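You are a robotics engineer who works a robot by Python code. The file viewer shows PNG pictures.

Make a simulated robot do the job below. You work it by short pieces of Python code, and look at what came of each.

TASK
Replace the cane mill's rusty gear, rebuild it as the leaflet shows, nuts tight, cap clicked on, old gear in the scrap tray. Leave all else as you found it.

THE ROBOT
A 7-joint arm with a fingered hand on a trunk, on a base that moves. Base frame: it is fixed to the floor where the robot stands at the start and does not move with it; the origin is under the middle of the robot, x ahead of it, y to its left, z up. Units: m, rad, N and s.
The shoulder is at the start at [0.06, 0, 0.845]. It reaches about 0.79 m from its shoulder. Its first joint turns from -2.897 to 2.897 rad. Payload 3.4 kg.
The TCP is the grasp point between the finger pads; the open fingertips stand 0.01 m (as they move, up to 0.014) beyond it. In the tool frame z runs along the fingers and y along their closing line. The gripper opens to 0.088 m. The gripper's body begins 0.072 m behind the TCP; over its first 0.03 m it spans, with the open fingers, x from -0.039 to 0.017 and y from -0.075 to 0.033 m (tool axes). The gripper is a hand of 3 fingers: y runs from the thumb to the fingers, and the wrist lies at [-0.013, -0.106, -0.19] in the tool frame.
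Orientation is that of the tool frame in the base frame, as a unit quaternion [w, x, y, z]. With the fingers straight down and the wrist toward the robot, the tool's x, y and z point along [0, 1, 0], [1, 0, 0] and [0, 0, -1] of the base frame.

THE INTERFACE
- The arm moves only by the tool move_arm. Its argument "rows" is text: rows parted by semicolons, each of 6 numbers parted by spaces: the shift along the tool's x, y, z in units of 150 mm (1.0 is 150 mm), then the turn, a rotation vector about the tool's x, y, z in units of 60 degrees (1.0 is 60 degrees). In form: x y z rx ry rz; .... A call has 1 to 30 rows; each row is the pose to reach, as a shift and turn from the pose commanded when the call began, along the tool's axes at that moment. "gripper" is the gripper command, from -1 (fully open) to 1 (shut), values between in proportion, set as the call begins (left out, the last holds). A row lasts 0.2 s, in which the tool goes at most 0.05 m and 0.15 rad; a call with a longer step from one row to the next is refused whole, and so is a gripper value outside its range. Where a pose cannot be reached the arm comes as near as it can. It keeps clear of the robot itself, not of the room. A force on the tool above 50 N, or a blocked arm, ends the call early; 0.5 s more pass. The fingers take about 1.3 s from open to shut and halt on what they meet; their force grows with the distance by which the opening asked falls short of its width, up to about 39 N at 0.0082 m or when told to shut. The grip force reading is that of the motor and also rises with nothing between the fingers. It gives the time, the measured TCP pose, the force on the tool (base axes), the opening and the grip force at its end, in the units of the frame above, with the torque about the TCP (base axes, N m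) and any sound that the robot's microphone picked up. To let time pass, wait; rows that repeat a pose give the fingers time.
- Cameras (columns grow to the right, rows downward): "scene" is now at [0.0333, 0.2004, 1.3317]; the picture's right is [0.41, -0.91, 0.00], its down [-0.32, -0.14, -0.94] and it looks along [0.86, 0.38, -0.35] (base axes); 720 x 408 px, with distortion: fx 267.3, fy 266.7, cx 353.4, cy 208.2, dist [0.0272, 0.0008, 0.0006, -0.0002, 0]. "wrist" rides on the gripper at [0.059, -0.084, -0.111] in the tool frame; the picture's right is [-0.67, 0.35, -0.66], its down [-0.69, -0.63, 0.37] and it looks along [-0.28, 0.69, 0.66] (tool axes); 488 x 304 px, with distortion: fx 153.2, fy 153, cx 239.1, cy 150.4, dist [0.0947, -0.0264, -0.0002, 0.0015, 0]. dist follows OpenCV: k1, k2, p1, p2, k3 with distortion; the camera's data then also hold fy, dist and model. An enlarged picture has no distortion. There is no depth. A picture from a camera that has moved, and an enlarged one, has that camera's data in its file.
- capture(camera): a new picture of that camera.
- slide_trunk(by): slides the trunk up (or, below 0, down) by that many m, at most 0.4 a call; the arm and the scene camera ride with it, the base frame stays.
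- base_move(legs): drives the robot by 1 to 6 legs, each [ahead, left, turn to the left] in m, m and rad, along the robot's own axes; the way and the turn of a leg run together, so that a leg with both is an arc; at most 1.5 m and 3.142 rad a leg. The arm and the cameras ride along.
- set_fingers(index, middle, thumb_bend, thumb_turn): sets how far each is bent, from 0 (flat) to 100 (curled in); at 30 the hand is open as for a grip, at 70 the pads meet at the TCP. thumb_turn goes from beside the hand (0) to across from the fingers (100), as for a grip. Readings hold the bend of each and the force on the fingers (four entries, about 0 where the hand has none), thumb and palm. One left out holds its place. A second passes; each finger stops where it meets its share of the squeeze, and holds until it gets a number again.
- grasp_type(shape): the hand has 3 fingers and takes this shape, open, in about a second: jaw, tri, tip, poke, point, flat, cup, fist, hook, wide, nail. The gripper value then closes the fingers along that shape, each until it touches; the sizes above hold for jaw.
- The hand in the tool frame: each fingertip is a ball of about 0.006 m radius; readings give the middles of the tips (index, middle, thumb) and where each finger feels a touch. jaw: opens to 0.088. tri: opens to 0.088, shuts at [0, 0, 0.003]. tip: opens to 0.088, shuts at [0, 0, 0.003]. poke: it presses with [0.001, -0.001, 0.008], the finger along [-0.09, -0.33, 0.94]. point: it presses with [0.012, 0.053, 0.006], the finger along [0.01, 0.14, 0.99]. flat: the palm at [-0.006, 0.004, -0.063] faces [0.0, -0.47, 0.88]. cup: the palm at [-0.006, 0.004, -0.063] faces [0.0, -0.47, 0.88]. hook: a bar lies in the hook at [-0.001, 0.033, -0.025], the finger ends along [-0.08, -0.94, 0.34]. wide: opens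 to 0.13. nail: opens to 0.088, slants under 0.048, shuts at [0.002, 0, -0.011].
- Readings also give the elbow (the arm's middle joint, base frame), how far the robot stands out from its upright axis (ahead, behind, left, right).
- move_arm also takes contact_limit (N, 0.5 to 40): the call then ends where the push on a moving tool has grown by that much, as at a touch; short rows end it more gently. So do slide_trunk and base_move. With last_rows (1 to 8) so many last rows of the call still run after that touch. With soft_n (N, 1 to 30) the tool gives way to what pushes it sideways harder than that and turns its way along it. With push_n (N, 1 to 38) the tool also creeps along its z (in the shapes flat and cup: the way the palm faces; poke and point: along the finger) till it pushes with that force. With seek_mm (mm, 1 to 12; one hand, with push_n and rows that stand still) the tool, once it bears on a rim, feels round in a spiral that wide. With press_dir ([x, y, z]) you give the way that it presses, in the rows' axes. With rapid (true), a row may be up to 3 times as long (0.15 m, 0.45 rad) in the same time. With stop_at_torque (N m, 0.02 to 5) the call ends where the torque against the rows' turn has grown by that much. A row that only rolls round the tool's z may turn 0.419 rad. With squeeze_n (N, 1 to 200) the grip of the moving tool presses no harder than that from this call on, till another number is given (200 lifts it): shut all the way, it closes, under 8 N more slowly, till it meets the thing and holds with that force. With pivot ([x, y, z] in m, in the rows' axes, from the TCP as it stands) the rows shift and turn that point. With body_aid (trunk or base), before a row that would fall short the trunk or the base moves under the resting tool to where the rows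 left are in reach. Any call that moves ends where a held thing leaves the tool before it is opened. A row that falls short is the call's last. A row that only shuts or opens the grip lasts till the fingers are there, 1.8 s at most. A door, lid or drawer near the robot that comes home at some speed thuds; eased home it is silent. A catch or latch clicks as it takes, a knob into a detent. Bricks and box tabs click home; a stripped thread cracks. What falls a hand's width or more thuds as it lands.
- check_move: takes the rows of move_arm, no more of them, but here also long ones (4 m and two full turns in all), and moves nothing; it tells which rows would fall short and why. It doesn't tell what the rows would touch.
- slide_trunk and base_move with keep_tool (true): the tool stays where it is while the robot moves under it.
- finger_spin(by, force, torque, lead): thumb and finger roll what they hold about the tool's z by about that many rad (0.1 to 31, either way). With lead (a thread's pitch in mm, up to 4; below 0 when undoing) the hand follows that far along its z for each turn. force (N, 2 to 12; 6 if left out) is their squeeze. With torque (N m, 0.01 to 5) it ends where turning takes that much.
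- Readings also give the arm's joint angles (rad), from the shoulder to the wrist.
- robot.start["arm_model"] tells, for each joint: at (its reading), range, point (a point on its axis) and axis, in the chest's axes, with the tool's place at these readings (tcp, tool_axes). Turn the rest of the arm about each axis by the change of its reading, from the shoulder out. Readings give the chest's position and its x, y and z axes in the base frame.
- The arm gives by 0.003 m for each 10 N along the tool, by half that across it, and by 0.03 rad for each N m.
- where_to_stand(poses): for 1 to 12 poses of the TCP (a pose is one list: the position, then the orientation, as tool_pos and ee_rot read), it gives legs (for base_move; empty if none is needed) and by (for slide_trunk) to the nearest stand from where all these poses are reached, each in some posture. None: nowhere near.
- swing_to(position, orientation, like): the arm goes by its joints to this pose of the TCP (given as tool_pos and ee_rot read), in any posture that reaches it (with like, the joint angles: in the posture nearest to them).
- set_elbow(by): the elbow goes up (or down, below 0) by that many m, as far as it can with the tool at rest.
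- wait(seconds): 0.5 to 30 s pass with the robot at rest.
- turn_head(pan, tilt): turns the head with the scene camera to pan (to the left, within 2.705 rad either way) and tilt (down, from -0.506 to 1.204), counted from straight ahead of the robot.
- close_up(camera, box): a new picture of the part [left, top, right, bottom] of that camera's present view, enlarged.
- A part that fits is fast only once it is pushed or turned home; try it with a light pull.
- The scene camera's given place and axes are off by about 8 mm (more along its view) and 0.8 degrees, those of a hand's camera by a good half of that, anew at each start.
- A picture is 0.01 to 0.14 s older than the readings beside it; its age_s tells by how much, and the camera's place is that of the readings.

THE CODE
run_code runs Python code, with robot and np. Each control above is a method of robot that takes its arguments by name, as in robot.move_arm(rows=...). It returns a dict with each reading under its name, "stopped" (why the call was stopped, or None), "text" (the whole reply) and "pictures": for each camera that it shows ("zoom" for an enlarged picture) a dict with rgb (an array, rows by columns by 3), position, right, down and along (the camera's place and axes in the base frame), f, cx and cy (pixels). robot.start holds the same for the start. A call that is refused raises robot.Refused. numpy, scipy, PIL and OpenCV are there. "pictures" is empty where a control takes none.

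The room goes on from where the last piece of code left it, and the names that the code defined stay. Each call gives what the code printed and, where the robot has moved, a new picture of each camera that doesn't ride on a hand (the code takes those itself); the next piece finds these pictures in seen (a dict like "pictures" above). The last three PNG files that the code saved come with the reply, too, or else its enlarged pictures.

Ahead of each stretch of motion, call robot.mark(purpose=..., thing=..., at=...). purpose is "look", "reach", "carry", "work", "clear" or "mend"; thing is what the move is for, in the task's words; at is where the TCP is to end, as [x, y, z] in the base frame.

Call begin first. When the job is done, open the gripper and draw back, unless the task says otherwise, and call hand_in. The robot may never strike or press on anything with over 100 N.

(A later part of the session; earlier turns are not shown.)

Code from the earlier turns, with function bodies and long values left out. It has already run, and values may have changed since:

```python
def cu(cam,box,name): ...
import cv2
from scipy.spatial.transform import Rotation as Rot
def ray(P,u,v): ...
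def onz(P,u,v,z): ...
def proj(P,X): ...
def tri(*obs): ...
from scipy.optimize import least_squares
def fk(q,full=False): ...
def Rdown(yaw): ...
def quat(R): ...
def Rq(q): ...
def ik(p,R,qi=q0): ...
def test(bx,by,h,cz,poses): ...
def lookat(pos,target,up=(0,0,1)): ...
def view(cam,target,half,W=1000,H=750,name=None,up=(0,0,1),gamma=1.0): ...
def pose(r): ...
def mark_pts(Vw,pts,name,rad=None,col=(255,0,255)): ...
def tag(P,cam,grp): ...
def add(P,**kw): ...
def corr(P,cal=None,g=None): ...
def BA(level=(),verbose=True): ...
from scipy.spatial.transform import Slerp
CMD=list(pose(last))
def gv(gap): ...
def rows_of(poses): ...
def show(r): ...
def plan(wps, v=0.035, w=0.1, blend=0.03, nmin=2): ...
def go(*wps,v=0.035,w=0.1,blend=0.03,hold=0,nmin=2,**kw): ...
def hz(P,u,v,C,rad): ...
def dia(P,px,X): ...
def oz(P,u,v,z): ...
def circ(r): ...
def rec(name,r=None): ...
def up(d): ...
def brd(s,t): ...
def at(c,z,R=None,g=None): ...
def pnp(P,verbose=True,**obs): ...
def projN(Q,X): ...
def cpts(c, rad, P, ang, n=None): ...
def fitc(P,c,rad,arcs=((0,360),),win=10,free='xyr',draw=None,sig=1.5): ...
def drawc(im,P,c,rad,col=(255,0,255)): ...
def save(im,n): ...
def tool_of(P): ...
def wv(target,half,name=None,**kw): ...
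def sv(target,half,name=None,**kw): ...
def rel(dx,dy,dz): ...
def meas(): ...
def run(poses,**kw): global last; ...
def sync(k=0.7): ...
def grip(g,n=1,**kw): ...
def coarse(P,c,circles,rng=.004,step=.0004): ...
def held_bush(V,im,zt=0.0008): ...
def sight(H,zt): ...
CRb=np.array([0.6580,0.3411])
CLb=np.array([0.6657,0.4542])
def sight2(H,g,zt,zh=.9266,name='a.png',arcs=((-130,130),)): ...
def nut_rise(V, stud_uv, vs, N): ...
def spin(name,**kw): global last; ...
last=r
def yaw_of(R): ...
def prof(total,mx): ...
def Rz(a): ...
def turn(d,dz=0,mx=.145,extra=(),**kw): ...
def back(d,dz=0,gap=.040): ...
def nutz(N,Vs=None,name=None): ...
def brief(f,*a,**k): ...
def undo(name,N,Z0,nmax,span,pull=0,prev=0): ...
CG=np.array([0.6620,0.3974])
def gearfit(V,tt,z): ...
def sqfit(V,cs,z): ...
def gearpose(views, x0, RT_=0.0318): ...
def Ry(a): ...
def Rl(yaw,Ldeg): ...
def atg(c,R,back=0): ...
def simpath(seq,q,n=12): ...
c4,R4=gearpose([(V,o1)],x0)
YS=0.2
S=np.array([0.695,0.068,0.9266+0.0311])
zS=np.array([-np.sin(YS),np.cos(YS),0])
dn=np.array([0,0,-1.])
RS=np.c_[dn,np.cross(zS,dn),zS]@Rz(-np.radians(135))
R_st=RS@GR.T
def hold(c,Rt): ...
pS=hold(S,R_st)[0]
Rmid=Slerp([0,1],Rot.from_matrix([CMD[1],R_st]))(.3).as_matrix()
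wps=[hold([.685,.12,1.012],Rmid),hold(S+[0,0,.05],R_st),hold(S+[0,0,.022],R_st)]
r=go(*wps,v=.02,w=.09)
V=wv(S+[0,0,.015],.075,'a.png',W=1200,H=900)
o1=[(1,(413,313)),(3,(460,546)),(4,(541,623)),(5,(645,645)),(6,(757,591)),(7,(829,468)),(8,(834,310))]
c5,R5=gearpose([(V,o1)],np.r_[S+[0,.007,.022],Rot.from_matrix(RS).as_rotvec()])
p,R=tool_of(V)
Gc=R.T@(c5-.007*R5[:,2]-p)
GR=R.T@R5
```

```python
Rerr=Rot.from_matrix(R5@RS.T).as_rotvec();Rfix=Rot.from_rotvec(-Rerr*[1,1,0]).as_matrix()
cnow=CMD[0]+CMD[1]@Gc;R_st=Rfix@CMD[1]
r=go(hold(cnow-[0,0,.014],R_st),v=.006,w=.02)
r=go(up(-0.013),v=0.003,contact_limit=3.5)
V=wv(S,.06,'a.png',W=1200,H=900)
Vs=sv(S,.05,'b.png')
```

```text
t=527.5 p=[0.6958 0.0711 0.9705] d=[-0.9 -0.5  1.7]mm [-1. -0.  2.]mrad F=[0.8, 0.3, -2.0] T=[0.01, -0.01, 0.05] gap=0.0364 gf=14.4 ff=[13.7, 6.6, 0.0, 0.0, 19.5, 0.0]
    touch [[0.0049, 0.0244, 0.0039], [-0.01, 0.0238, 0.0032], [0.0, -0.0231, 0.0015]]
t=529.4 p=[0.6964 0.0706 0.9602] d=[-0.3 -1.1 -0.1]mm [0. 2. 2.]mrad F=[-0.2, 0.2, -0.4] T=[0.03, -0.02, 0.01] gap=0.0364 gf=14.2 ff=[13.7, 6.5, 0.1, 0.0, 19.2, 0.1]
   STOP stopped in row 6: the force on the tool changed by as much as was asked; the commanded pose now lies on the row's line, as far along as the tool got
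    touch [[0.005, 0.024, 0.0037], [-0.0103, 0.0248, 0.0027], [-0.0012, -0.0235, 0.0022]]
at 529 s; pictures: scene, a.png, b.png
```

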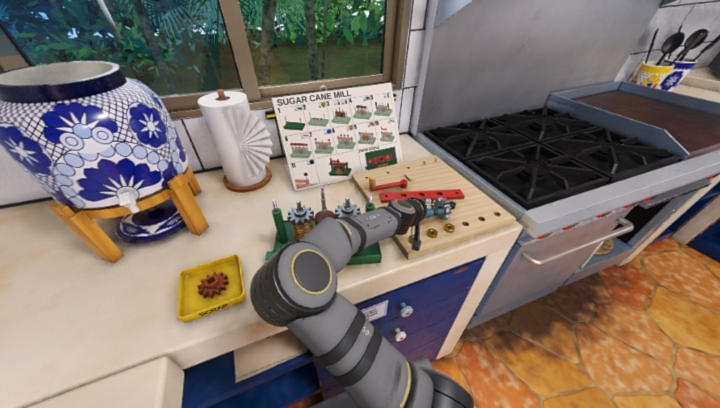

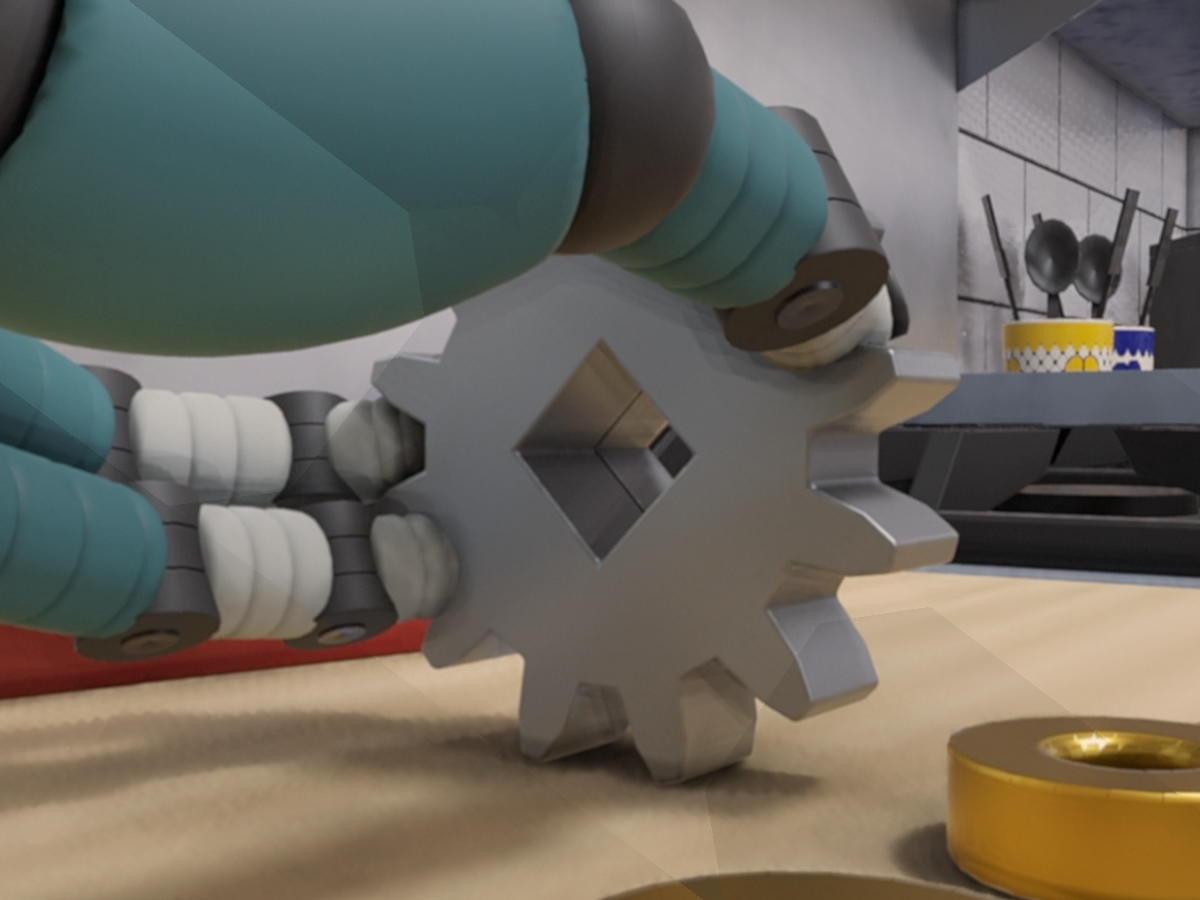

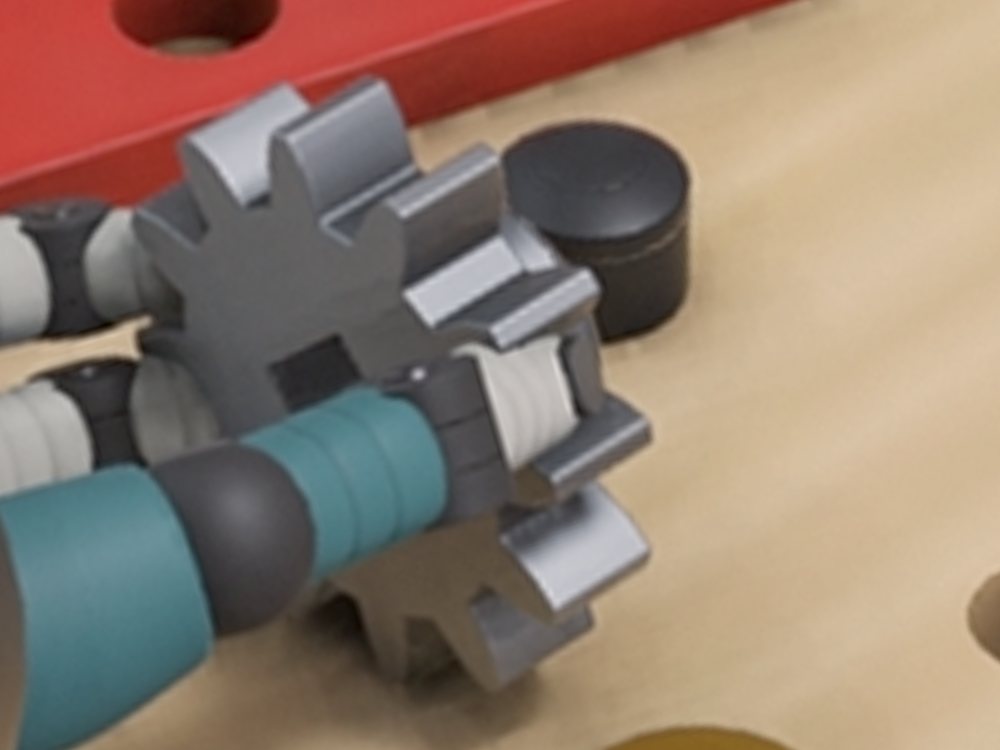

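```python
o1=[(1,(373,374)),(3,(431,659)),(4,(532,757)),(5,(666,782)),(6,(801,714)),(7,(892,557)),(8,(891,363))]
c6,R6=gearpose([(V,o1)],np.r_[S+[0,.007,0],Rot.from_matrix(RS).as_rotvec()])
err=np.degrees(Rot.from_matrix(R6@RS.T).as_rotvec());print('rot error deg',err)
if abs(R6[2,2])<0.05:
    r=grip(gv(0.071),n=2)
    V=wv(S,.06,'a.png',W=1200,H=900)
    Vs=sv(S,.05,'b.png')
```

```text
gear face centre [0.6936 0.0727 0.9565] normal [-0.1724  0.985   0.0053] tooth0 yaw 9.62 r 0.0318 rms 0.45
rot error deg [ 0.3335 -0.1187 -1.5321]
t=531.1 p=[0.6962 0.0703 0.9605] d=[-0.4 -1.4  0.2]mm [-1.  1.  2.]mrad F=[0.1, 0.15, -0.06] T=[0.01, 0.01, -0.02] gap=0.0712 gf=0.1 ff=[0.0, 0.1, 0.0, 0.1, 0.1, 0.0]
at 531 s; pictures: scene, a.png, b.png
```

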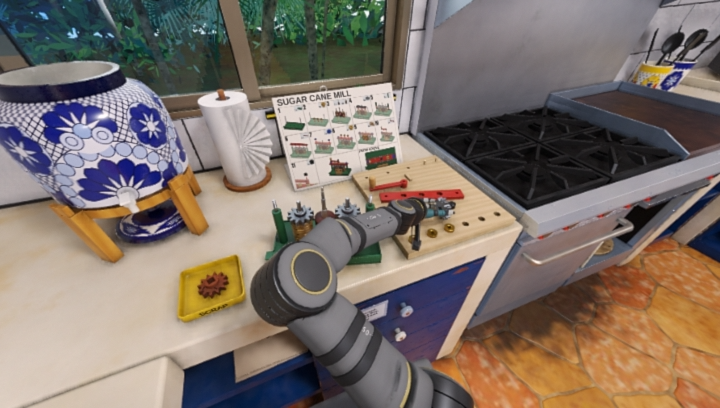

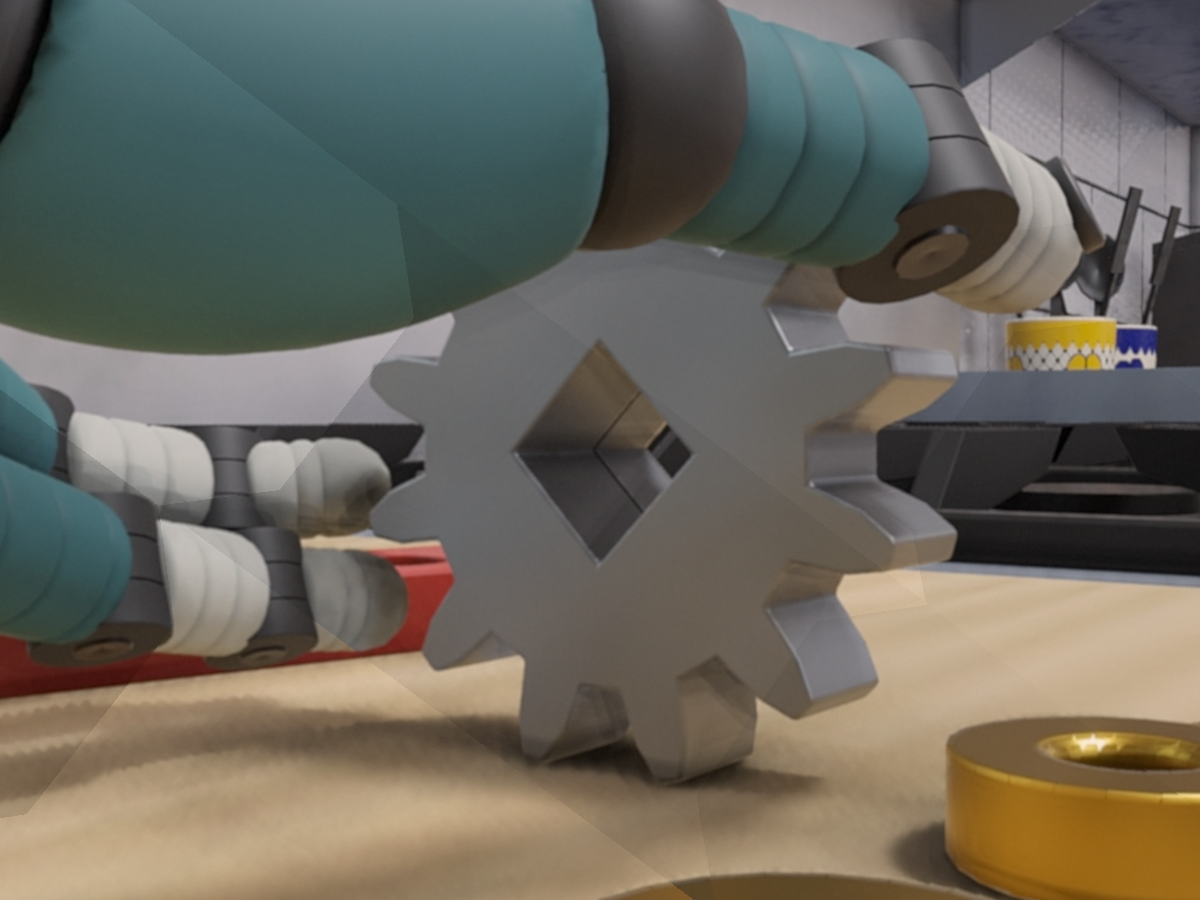

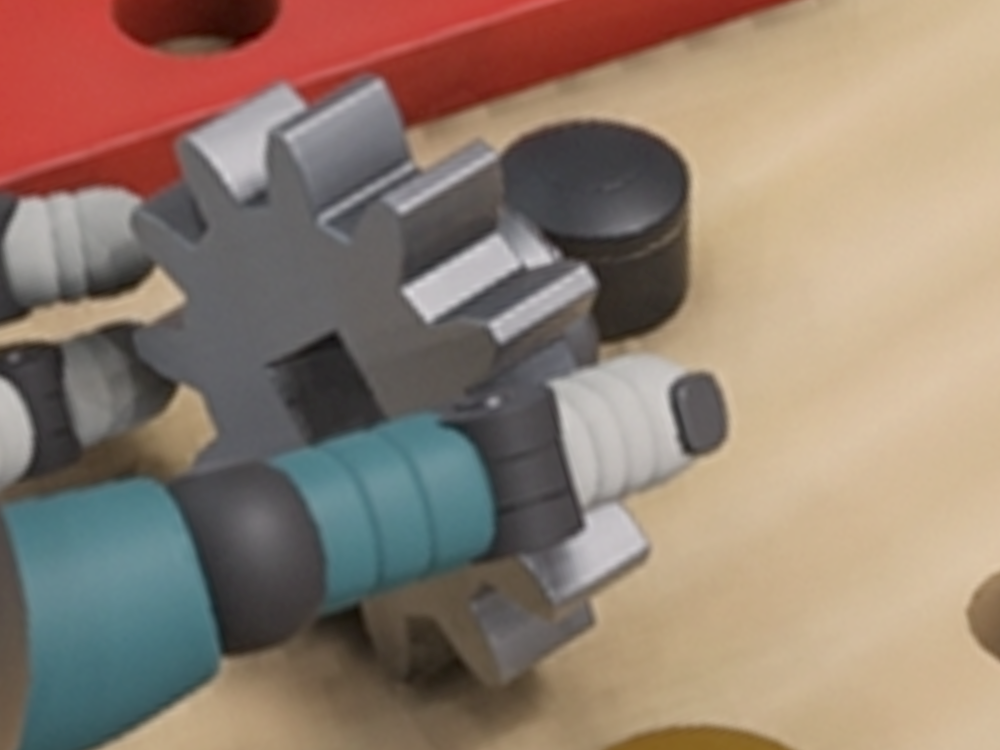

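```python
cS=c6-.007*R6[:,2];cS[2]=0.9266+.0311
nS=-R6[:,2].copy();nS[2]=0;nS/=np.linalg.norm(nS)     # hub direction
fS=np.cross([0,0,1.],nS);print(cS,nS,fS)
def grip2(rel_deg,beta=7):
    y=fS*np.cos(np.radians(beta))+np.array([0,0,-1.])*np.sin(np.radians(beta));z=-nS;R0=np.c_[np.cross(y,z),y,z]
    R=R0@Ry(-np.radians(rel_deg))
    tm=np.array([-0.0012,0,0.0027]);p=cS-0.0040*R0[:,0]-R@tm
    return p,R,R0
for rl in(20,25,30):
    p2,R2,R0=grip2(rl);print(rl,p2,'gear in tool',R2.T@(cS-p2),'wrist',p2+R2@[-.013,-.106,-.19],np.linalg.norm(p2+R2@[-.013,-.106,-.19]-[.245,.285,.9956]))
p2,R2,R0=grip2(27)
Rv=Rdown(0.1)
wps=[(CMD[0]-nS*.014+[0,0,.010],CMD[1]),(cS-nS*.015+[0,0,.05],Slerp([0,1],Rot.from_matrix([CMD[1],Rv]))(.45).as_matrix()),(cS+[0,0,.06],Rv),(p2+[0,0,.035],R2)]
q=simpath([(CMD[0],CMD[1])]+wps+[(p2,R2)],np.array(last['joint angles']))
ps=plan(wps,v=.02,w=.115,blend=.015);print(len(ps));print(robot.check_move(rows=rows_of(ps[:29]+[(p2,R2)]))['text'])
```

```text
[0.6948 0.0658 0.9577] [ 0.1724 -0.985   0.    ] [ 0.985   0.1724 -0.    ]
20 [0.6949 0.0636 0.9558] gear in tool [ 0.0026 -0.      0.0013] wrist [ 0.6292 -0.1336  1.0211] 0.56877268521883
25 [0.6949 0.0638 0.9559] gear in tool [ 0.0024 -0.      0.001 ] wrist [ 0.6301 -0.1279  1.0369] 0.5661554534267215
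30 [0.6949 0.064  0.9561] gear in tool [ 0.0023 -0.      0.0007] wrist [ 0.6308 -0.1208  1.0521] 0.56280617657996
[-0.91  0.87 -1.48  2.1  -0.49 -0.01 -0.32] err 0.0 max step 0.01 min q6 0.01
[-0.45  0.19 -1.03  1.82 -0.15  0.46 -0.74] err 0.0 max step 0.09 min q6 0.03
[ 0.23  0.38 -0.75  1.46  0.83  1.04 -1.1 ] err 0.0 max step 0.11 min q6 0.5
[ 0.91  1.15 -0.37  0.54  1.4   1.9  -0.46] err 0.0 max step 0.1 min q6 1.14
[ 0.89  1.17 -0.38  0.62  1.39  1.86 -0.56] err 0.0 max step 0.01 min q6 1.86
30
every row is in reach
fingertips at the last pose, as now bent (base frame): [[0.734, 0.076, 0.954], [0.734, 0.07, 0.941], [0.651, 0.06, 0.96]]
at 531 s; pictures: scene
```

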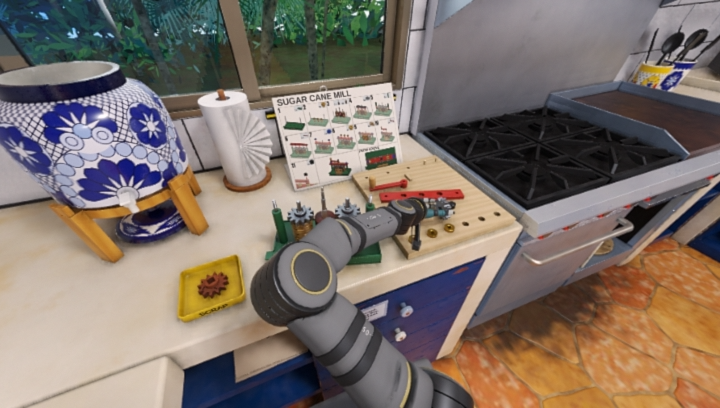

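```python
robot.mark(purpose='mend',thing='new gear: take it again from the hub side',at=list(p2))
ps=plan(wps,v=.02,w=.115,blend=.015)
steps=[Rot.from_matrix(b[1]@a[1].T).magnitude() for a,b in zip([CMD]+ps[:-1],ps)];print(max(steps))
r=run(ps,gripper=gv(0.083))
print(r['joint angles'])
V=wv(cS,.07,'a.png',W=1200,H=900)
```

```text
0.11103054059917707
t=537.8 p=[0.6943 0.0639 0.9908] d=[-0.6 -0.  -0.2]mm [-3. -3. -1.]mrad F=[0.0, -0.5, 0.2] T=[0.01, -0.01, 0.0] gap=0.0806 gf=0.0 ff=[0.0, 0.0, 0.1, 0.0, 0.0, 0.0]
[0.922, 1.14, -0.33, 0.546, 1.363, 1.887, -0.461]
at 538 s; pictures: scene, a.png
```

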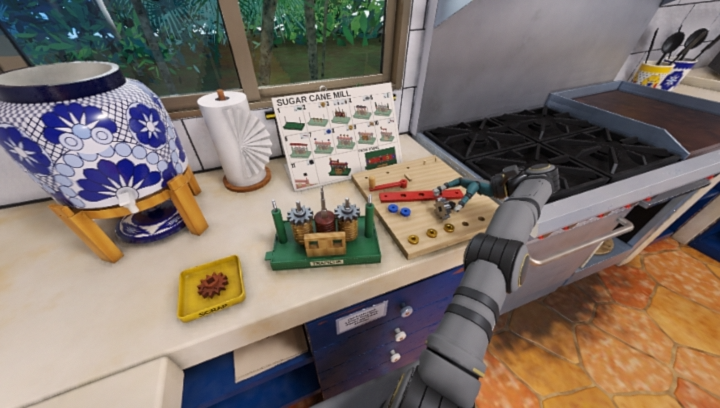

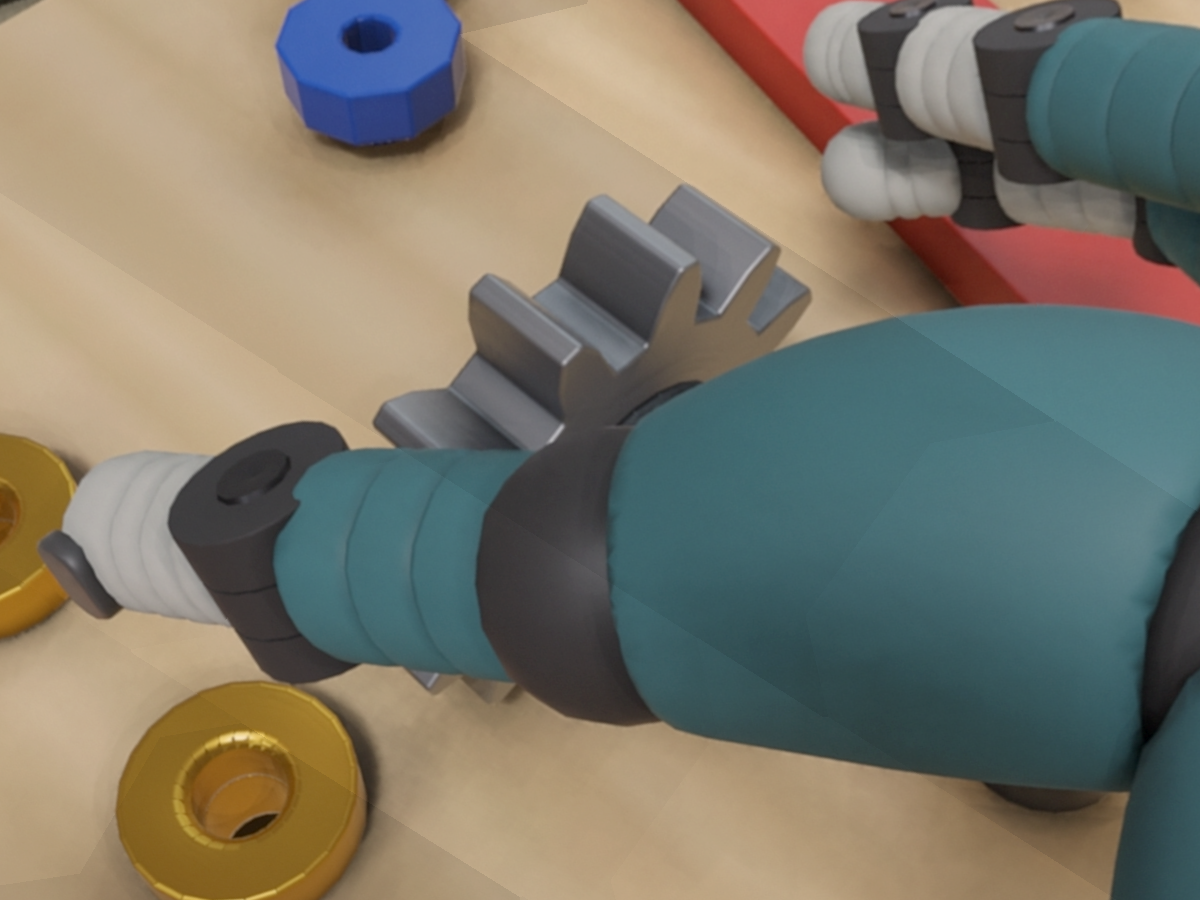

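```python
RS2=np.c_[dn,np.cross(-nS,dn),-nS]@Rz(-np.radians(135))
obsT=[(9,+1,(380,412)),(10,+1,(482,282)),(11,+1,(597,200)),(0,+1,(683,186)),(10,-1,(572,357)),(11,-1,(691,266)),(0,-1,(778,248)),(1,-1,(811,294))]
def tp(c,Rg_,k,s): return c+Rg_@[.0318*np.cos(k*np.pi/6),.0318*np.sin(k*np.pi/6),.007*s]
for sh in(0,-1):
    print(sh,[(proj(corr(V),tp(cS,RS2,k+sh,s))-uv).round() for k,s,uv in obsT])
def f(x,sh): return np.concatenate([proj(corr(V),tp(cS+x[:3],Rz(x[3])@RS2,k+sh,s))-uv for k,s,uv in obsT])
for sh in(0,-1):
    s=least_squares(f,np.zeros(4),args=(sh,),x_scale=.001);print(sh,s.x*1000,np.sqrt(np.mean(s.fun**2)))
print(tool_of(V)[0],CMD[0])
```

```text
0 [array([-14.,   7.]), array([-15.,   7.]), array([-11.,   6.]), array([-6.,  8.]), array([-8., 11.]), array([-8., 12.]), array([-8., 13.]), array([-6., 13.])]
-1 [array([-58., 131.]), array([-116.,  137.]), array([-130.,   89.]), array([-97.,  20.]), array([-114.,  145.]), array([-127.,  102.]), array([-95.,  30.]), array([-41., -33.])]
0 [ 1.9116  0.8875 -0.5961 14.9241] 2.0459268663362282
-1 [  26.7547   18.4549  -23.9236 -286.5768] 28.72425279694312
[0.6943 0.0637 0.9908] [0.6949 0.0639 0.991 ]
at 538 s; pictures: none, as the robot has not moved
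```

```python
r=go((p2+[.0021,.0009,-.0002],R2),v=.008,contact_limit=2.5)
V=wv(cS,.07,'a.png',W=1200,H=900)
Vs=sv(cS,.06,'b.png')
im=V['rgb'].copy()
for k in range(12):
    for s_ in(1,-1):
        u,v=proj(corr(V),tp(cS+[.0019,.0009,-.0005],Rz(.01)@RS2,k,s_));cv2.drawMarker(im,(int(u),int(v)),(255,0,255),cv2.MARKER_CROSS,10,1)
save(im,'a.png');print(r['fingertips'],tool_of(V)[0])
```

```text
t=539.8 p=[0.6968 0.0641 0.9555] d=[-0.3 -0.7 -0.3]mm [-1. -5. -0.]mrad F=[0.3, 0.9, 0.0] T=[-0.01, -0.01, -0.04] gap=0.0806 gf=0.0 ff=[0.1, 0.0, 0.0, 0.0, 0.0, 0.0]
[[0.0055, 0.047, 0.0023], [-0.0091, 0.0473, 0.0034], [0.0001, -0.0474, 0.0023]] [0.6966 0.0641 0.9551]
at 540 s; pictures: scene, b.png, a.png
```

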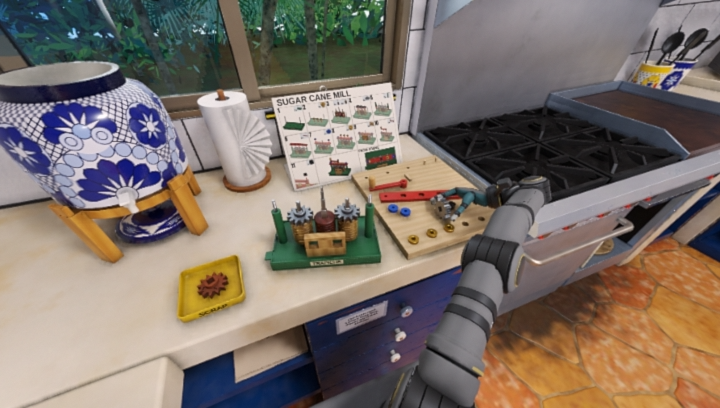

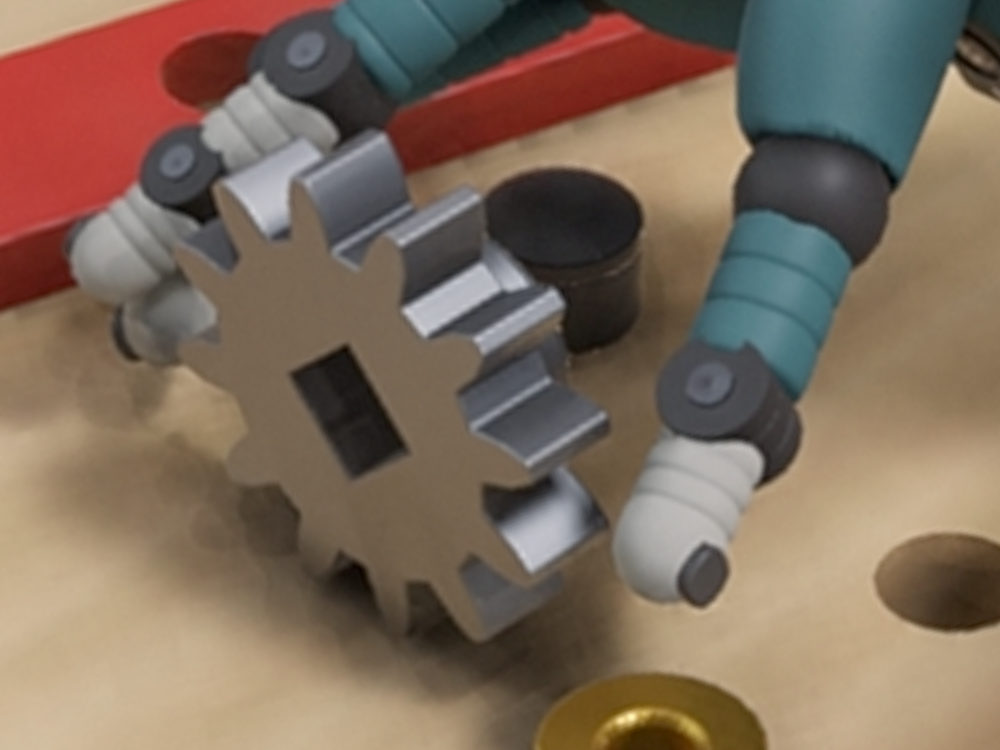

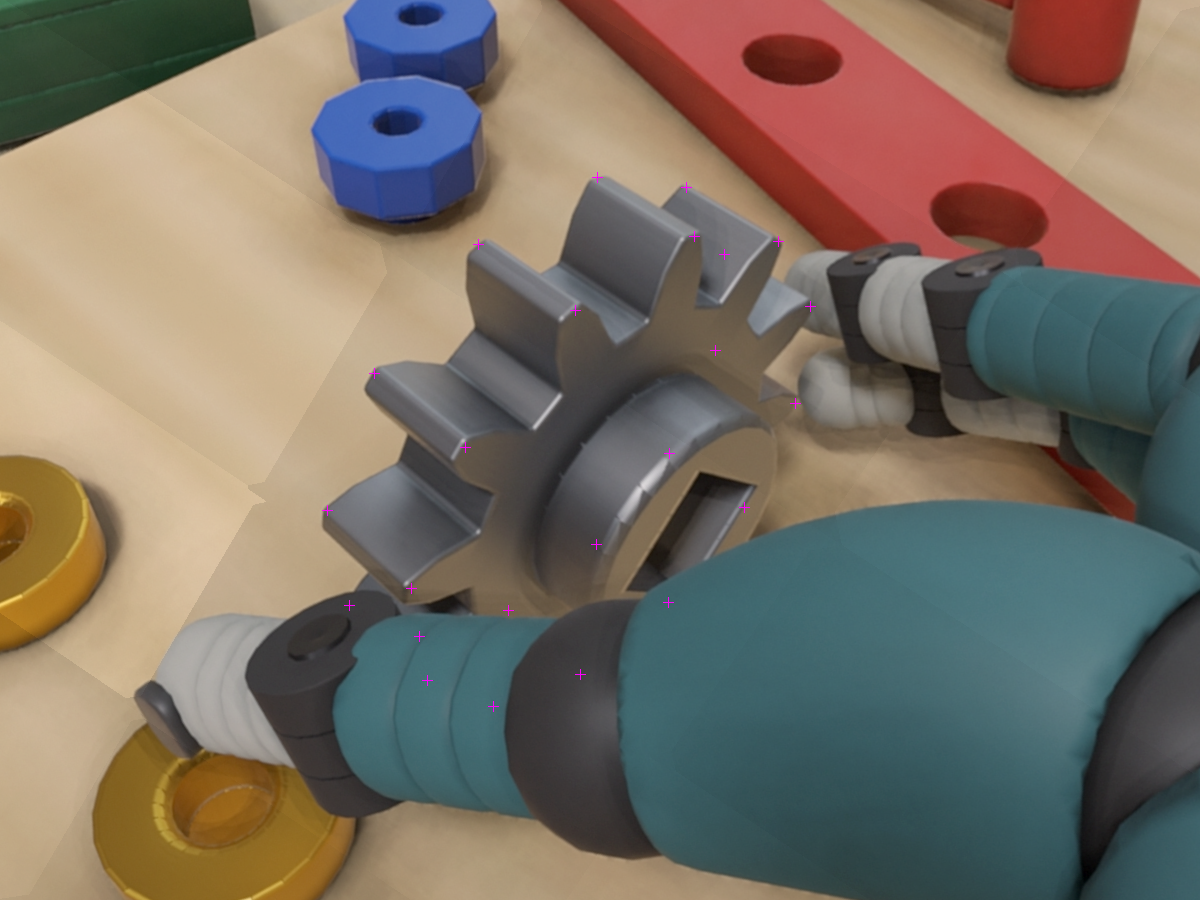

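```python
p,R=tool_of(V);cS2=cS+[.0019,.0009,-.0005];RS3=Rz(.01)@RS2
print('tips in gear frame',[RS3.T@(p+R@np.array(t)-cS2) for t in r['fingertips']])
r=grip(1,n=3,squeeze_n=14)
print(r['fingertips'])
V=wv(cS,.07,'a.png',W=1200,H=900)
Vs=sv(cS,.06,'b.png')
```

```text
tips in gear frame [array([0.0303, 0.0356, 0.0016]), array([ 0.0198,  0.0442, -0.0041]), array([-0.032 , -0.0355,  0.0001])]
t=541.9 p=[0.6961 0.0643 0.9557] d=[-1.  -0.5 -0.1]mm [-0. -5. -0.]mrad F=[0.08, 0.02, -0.04] T=[0.01, -0.02, 0.02] gap=0.0454 gf=14.6 ff=[6.2, 3.4, 0.0, 0.1, 9.3, 0.1]
    touch [[0.0037, 0.0299, 0.0002], [-0.0095, 0.0262, 0.0034], [0.0001, -0.0285, 0.0007]]
[[0.0058, 0.0313, 0.0031], [-0.01, 0.0263, 0.0026], [-0.0007, -0.0289, 0.0017]]
at 542 s; pictures: scene, a.png, b.png
```

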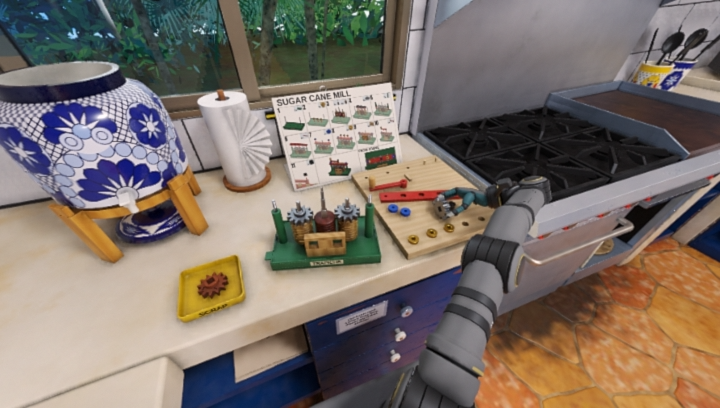

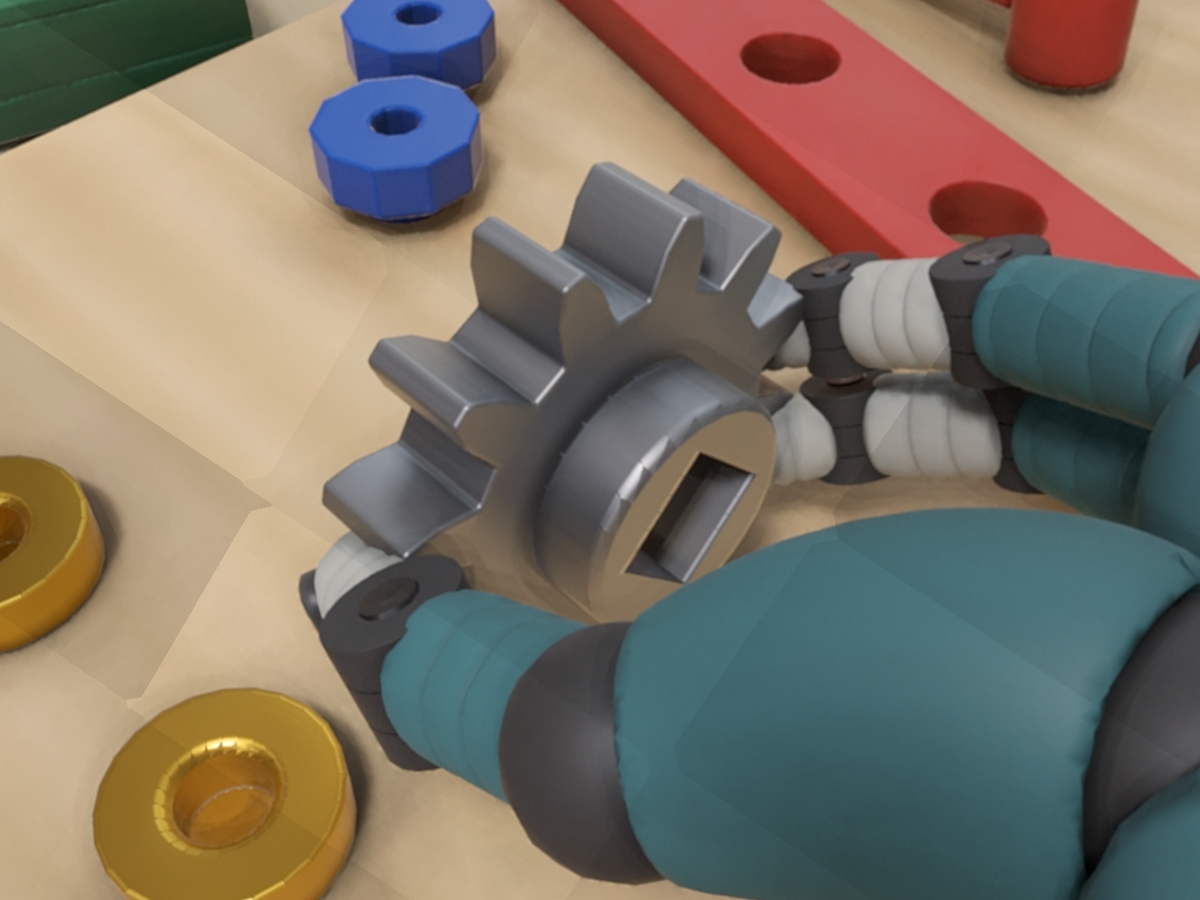

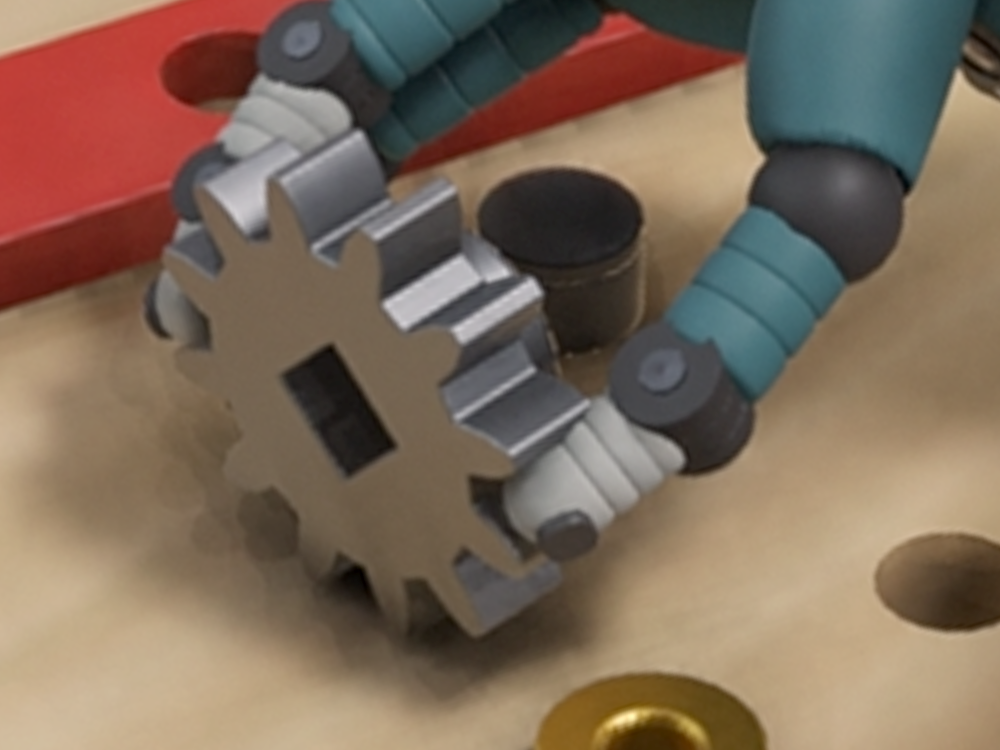

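```python
Rlev=Rl(0.40,18)
r=go(up(0.022),([0.698,0.085,0.995],Rlev),v=.012,w=.09,blend=.012)
print(r['fingertips'],r['joint angles'])
cc=CMD[0]+CMD[1]@[.003,0,.002]
V=wv(cc,.06,'a.png',W=1200,H=900)
Vs=sv(cc,.07,'b.png')
```

```text
t=547.2 p=[0.6975 0.0848 0.9945] d=[-0.5 -0.2 -0.5]mm [-3. -3.  0.]mrad F=[-0.3, -0.6, -2.2] T=[0.02, 0.02, 0.0] gap=0.0373 gf=14.4 ff=[7.4, 9.0, 0.0, 0.0, 17.3, 0.0]
    touch [[0.0056, 0.0231, 0.0028], [-0.0106, 0.0223, 0.0044], [0.0, -0.0266, 0.0044]]
[[0.0052, 0.0247, 0.0022], [-0.0086, 0.0239, 0.0035], [0.0008, -0.0273, 0.0024]] [0.162, 0.241, -0.653, 1.684, 0.759, 0.766, -1.489]
at 547 s; pictures: scene, a.png, b.png
```

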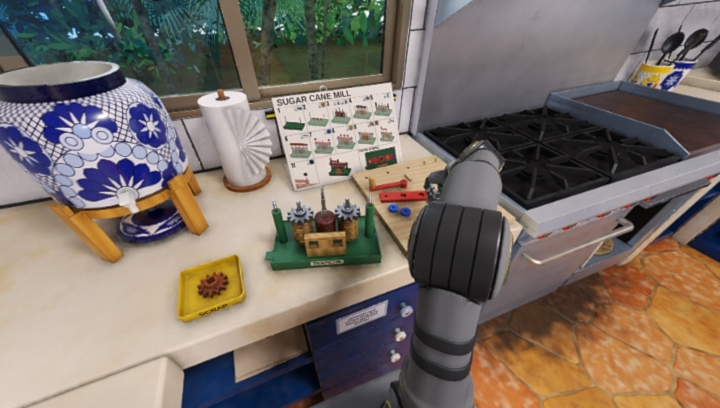

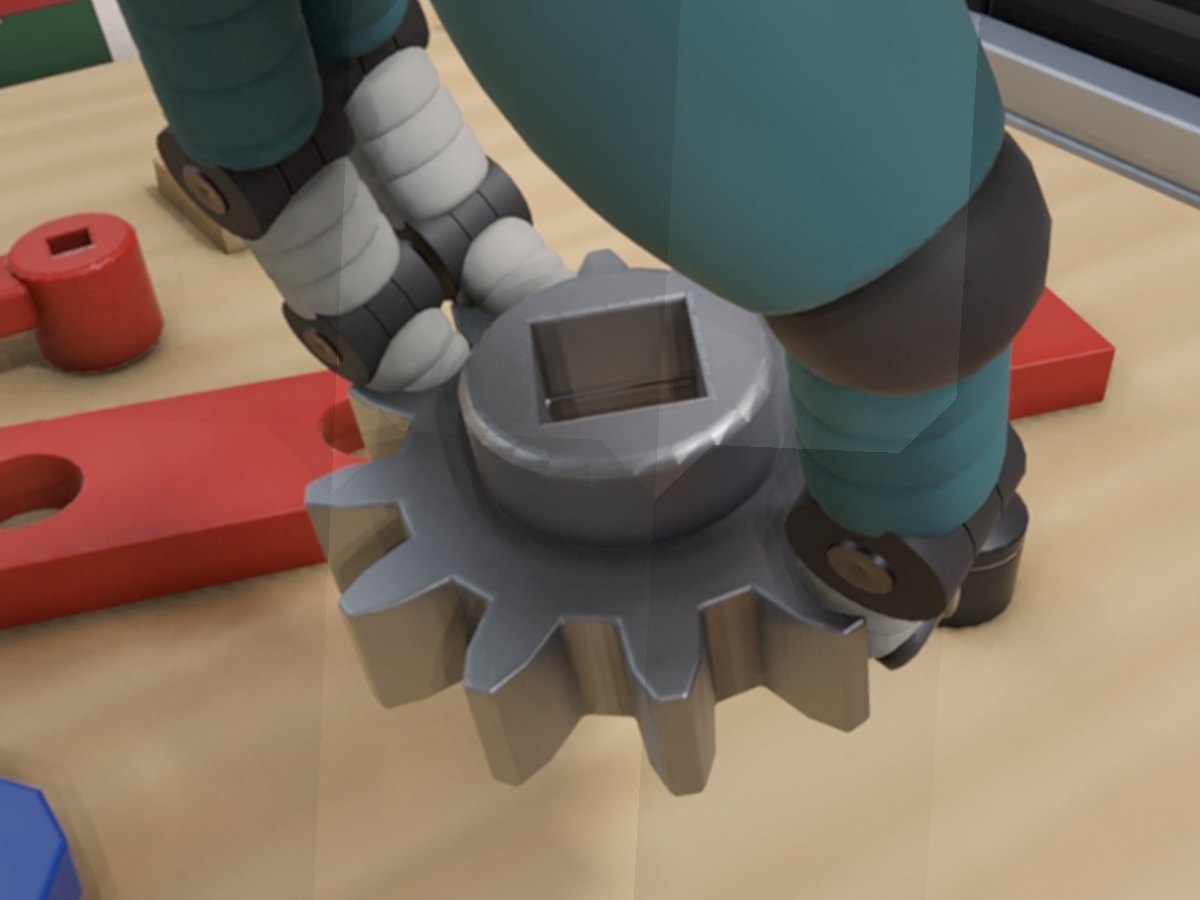

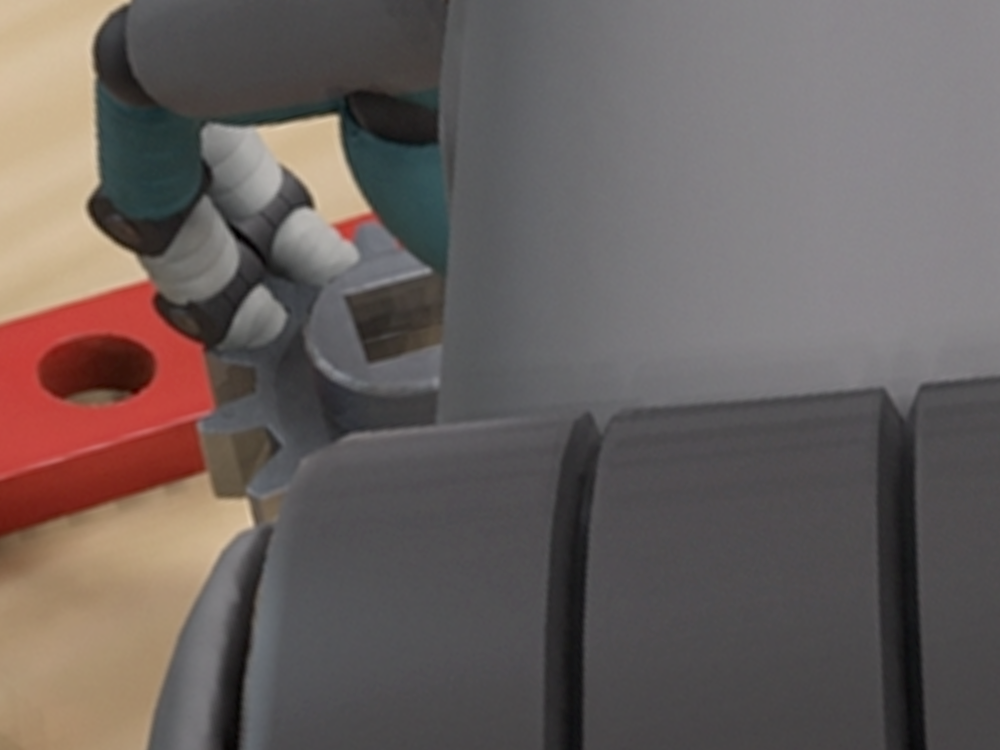

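```python
def T(k,z=0): return [.0318*np.cos(k*np.pi/6),.0318*np.sin(k*np.pi/6),z]
def SQ(k,h=.008,z=.008): return [h*np.sqrt(2)*np.cos(np.pi/4+k*np.pi/2),h*np.sqrt(2)*np.sin(np.pi/4+k*np.pi/2),z]
def fitpose(views,c0,R0):
    def f(x):
        R=Rot.from_rotvec(x[3:6]).as_matrix()@R0;res=[]
        for P,ob in views:
            Q=corr(P);Xw=c0+x[:3]+np.array([m for m,_ in ob])@R.T
            res.append(((projN(Q,Xw)-np.array([uv for _,uv in ob]))/(P['f']*.0003/np.linalg.norm(c0-P['position']))).ravel())
        return np.concatenate(res)
    s=least_squares(f,np.zeros(6),x_scale=.001);R=Rot.from_rotvec(s.x[3:6]).as_matrix()@R0
    sd=np.sqrt(np.diag(np.linalg.pinv(s.jac.T@s.jac)))
    print('centre',c0+s.x[:3],'normal',R[:,2],'yaw',round(np.degrees(np.arctan2(R[1,0],R[0,0])),2),'res',np.linalg.norm(s.fun.reshape(-1,2),axis=1).round(1),'sd',(sd*1000).round(1))
    return c0+s.x[:3],R
ob=[(T(0),(602,251)),(T(2),(352,391)),(T(3),(307,492)),(T(4),(343,606)),(T(5),(479,688)),(T(6),(672,698)),(T(7),(855,625)),(T(5,-.014),(509,783)),(T(6,-.014),(688,793)),(T(7,-.014),(858,726)),
    (SQ(0),(527,319)),(SQ(3),(689,293)),(SQ(2),(710,397)),(SQ(1),(538,424))]
c7,R7=fitpose([(V,ob)],cc+[0,0,.007],Rz(.4-.66))
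p,R=tool_of(V);Gc=R.T@(c7-p);GR=R.T@R7;print(Gc,'\n',GR)
print('tips in gear frame',[R7.T@(p+R@np.array(t)-c7) for t in r['fingertips']])
RGt=Rz(np.radians(-2.5));R_m=RGt@GR.T;print('yaw',yaw_of(R_m),'tool z',R_m[:,2])
seat=np.array([*CG,1.0213]);pm_=seat-R_m@Gc;print('seated TCP',pm_)
for n,X in dict(pin=[*CG,1.0957],sq=[*CG,1.0837],shL=[*CLb,1.0587],shR=[*CRb,1.0587]).items():print(n,R_m.T@(np.array(X)-pm_))
```

```text
centre [0.6936 0.0878 0.9989] normal [-0.0322  0.1912  0.981 ] yaw -17.97 res [2.1 3.7 1.1 1.1 2.5 2.4 2.9 0.6 1.2 2.7 3.6 2.1 3.4 5. ] sd [0.4 0.2 0.3 7.4 6.8 4.8]
[ 0.0029 -0.0024 -0.0056] 
 [[-0.6476  0.7514 -0.1272]
 [ 0.7528  0.6566  0.0465]
 [ 0.1185 -0.0657 -0.9908]]
tips in gear frame [array([ 0.0198,  0.019 , -0.0068]), array([ 0.0283,  0.008 , -0.0064]), array([-0.0165, -0.0184, -0.0088])]
yaw 0.6736590116258071 tool z [ 0.1155 -0.0708 -0.9908]
seated TCP [0.6663 0.3963 1.0162]
pin [-0.0066  0.0011 -0.0793]
sq [-0.0051  0.0005 -0.0675]
shL [ 0.0401  0.0376 -0.0463]
shR [-0.0433 -0.0389 -0.0392]
at 547 s; pictures: none, as the robot has not moved
```

```python
def hold(c,Rt): return (np.array(c,float)-Rt@Gc,Rt)
robot.mark(purpose='carry',thing='new gear onto the middle shaft',at=list(pm_+[0,0,.012]))
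Rh=Slerp([0,1],Rot.from_matrix([CMD[1],R_m]))(.5).as_matrix()
r=go(hold([.69,.12,1.09],Rh),hold([.675,.24,1.135],R_m),hold([*CG,1.135],R_m),hold([*CG,1.120],R_m),v=.025,blend=.04)
print(r['fingertips'])
VH=wv([*CG,1.075],.085,'a.png',W=1200,H=1100)
VHs=sv([*CG,1.075],.09,'b.png',W=1200,H=1000)
```

```text
t=551.9 p=[0.6662 0.3977 1.1141] d=[-0.1  1.5 -0.8]mm [-5.  0.  1.]mrad F=[-0.8, 0.5, -1.9] T=[0.0, -0.03, -0.04] gap=0.0371 gf=13.6 ff=[7.7, 9.2, 0.0, 0.0, 17.1, 0.1]
    touch [[0.0062, 0.0241, 0.0036], [-0.0098, 0.0227, 0.0033], [-0.0003, -0.0244, 0.0035]]
[[0.0052, 0.0247, 0.0022], [-0.0086, 0.0239, 0.0035], [-0.0003, -0.0277, 0.0016]]
at 552 s; pictures: scene, a.png, b.png
```

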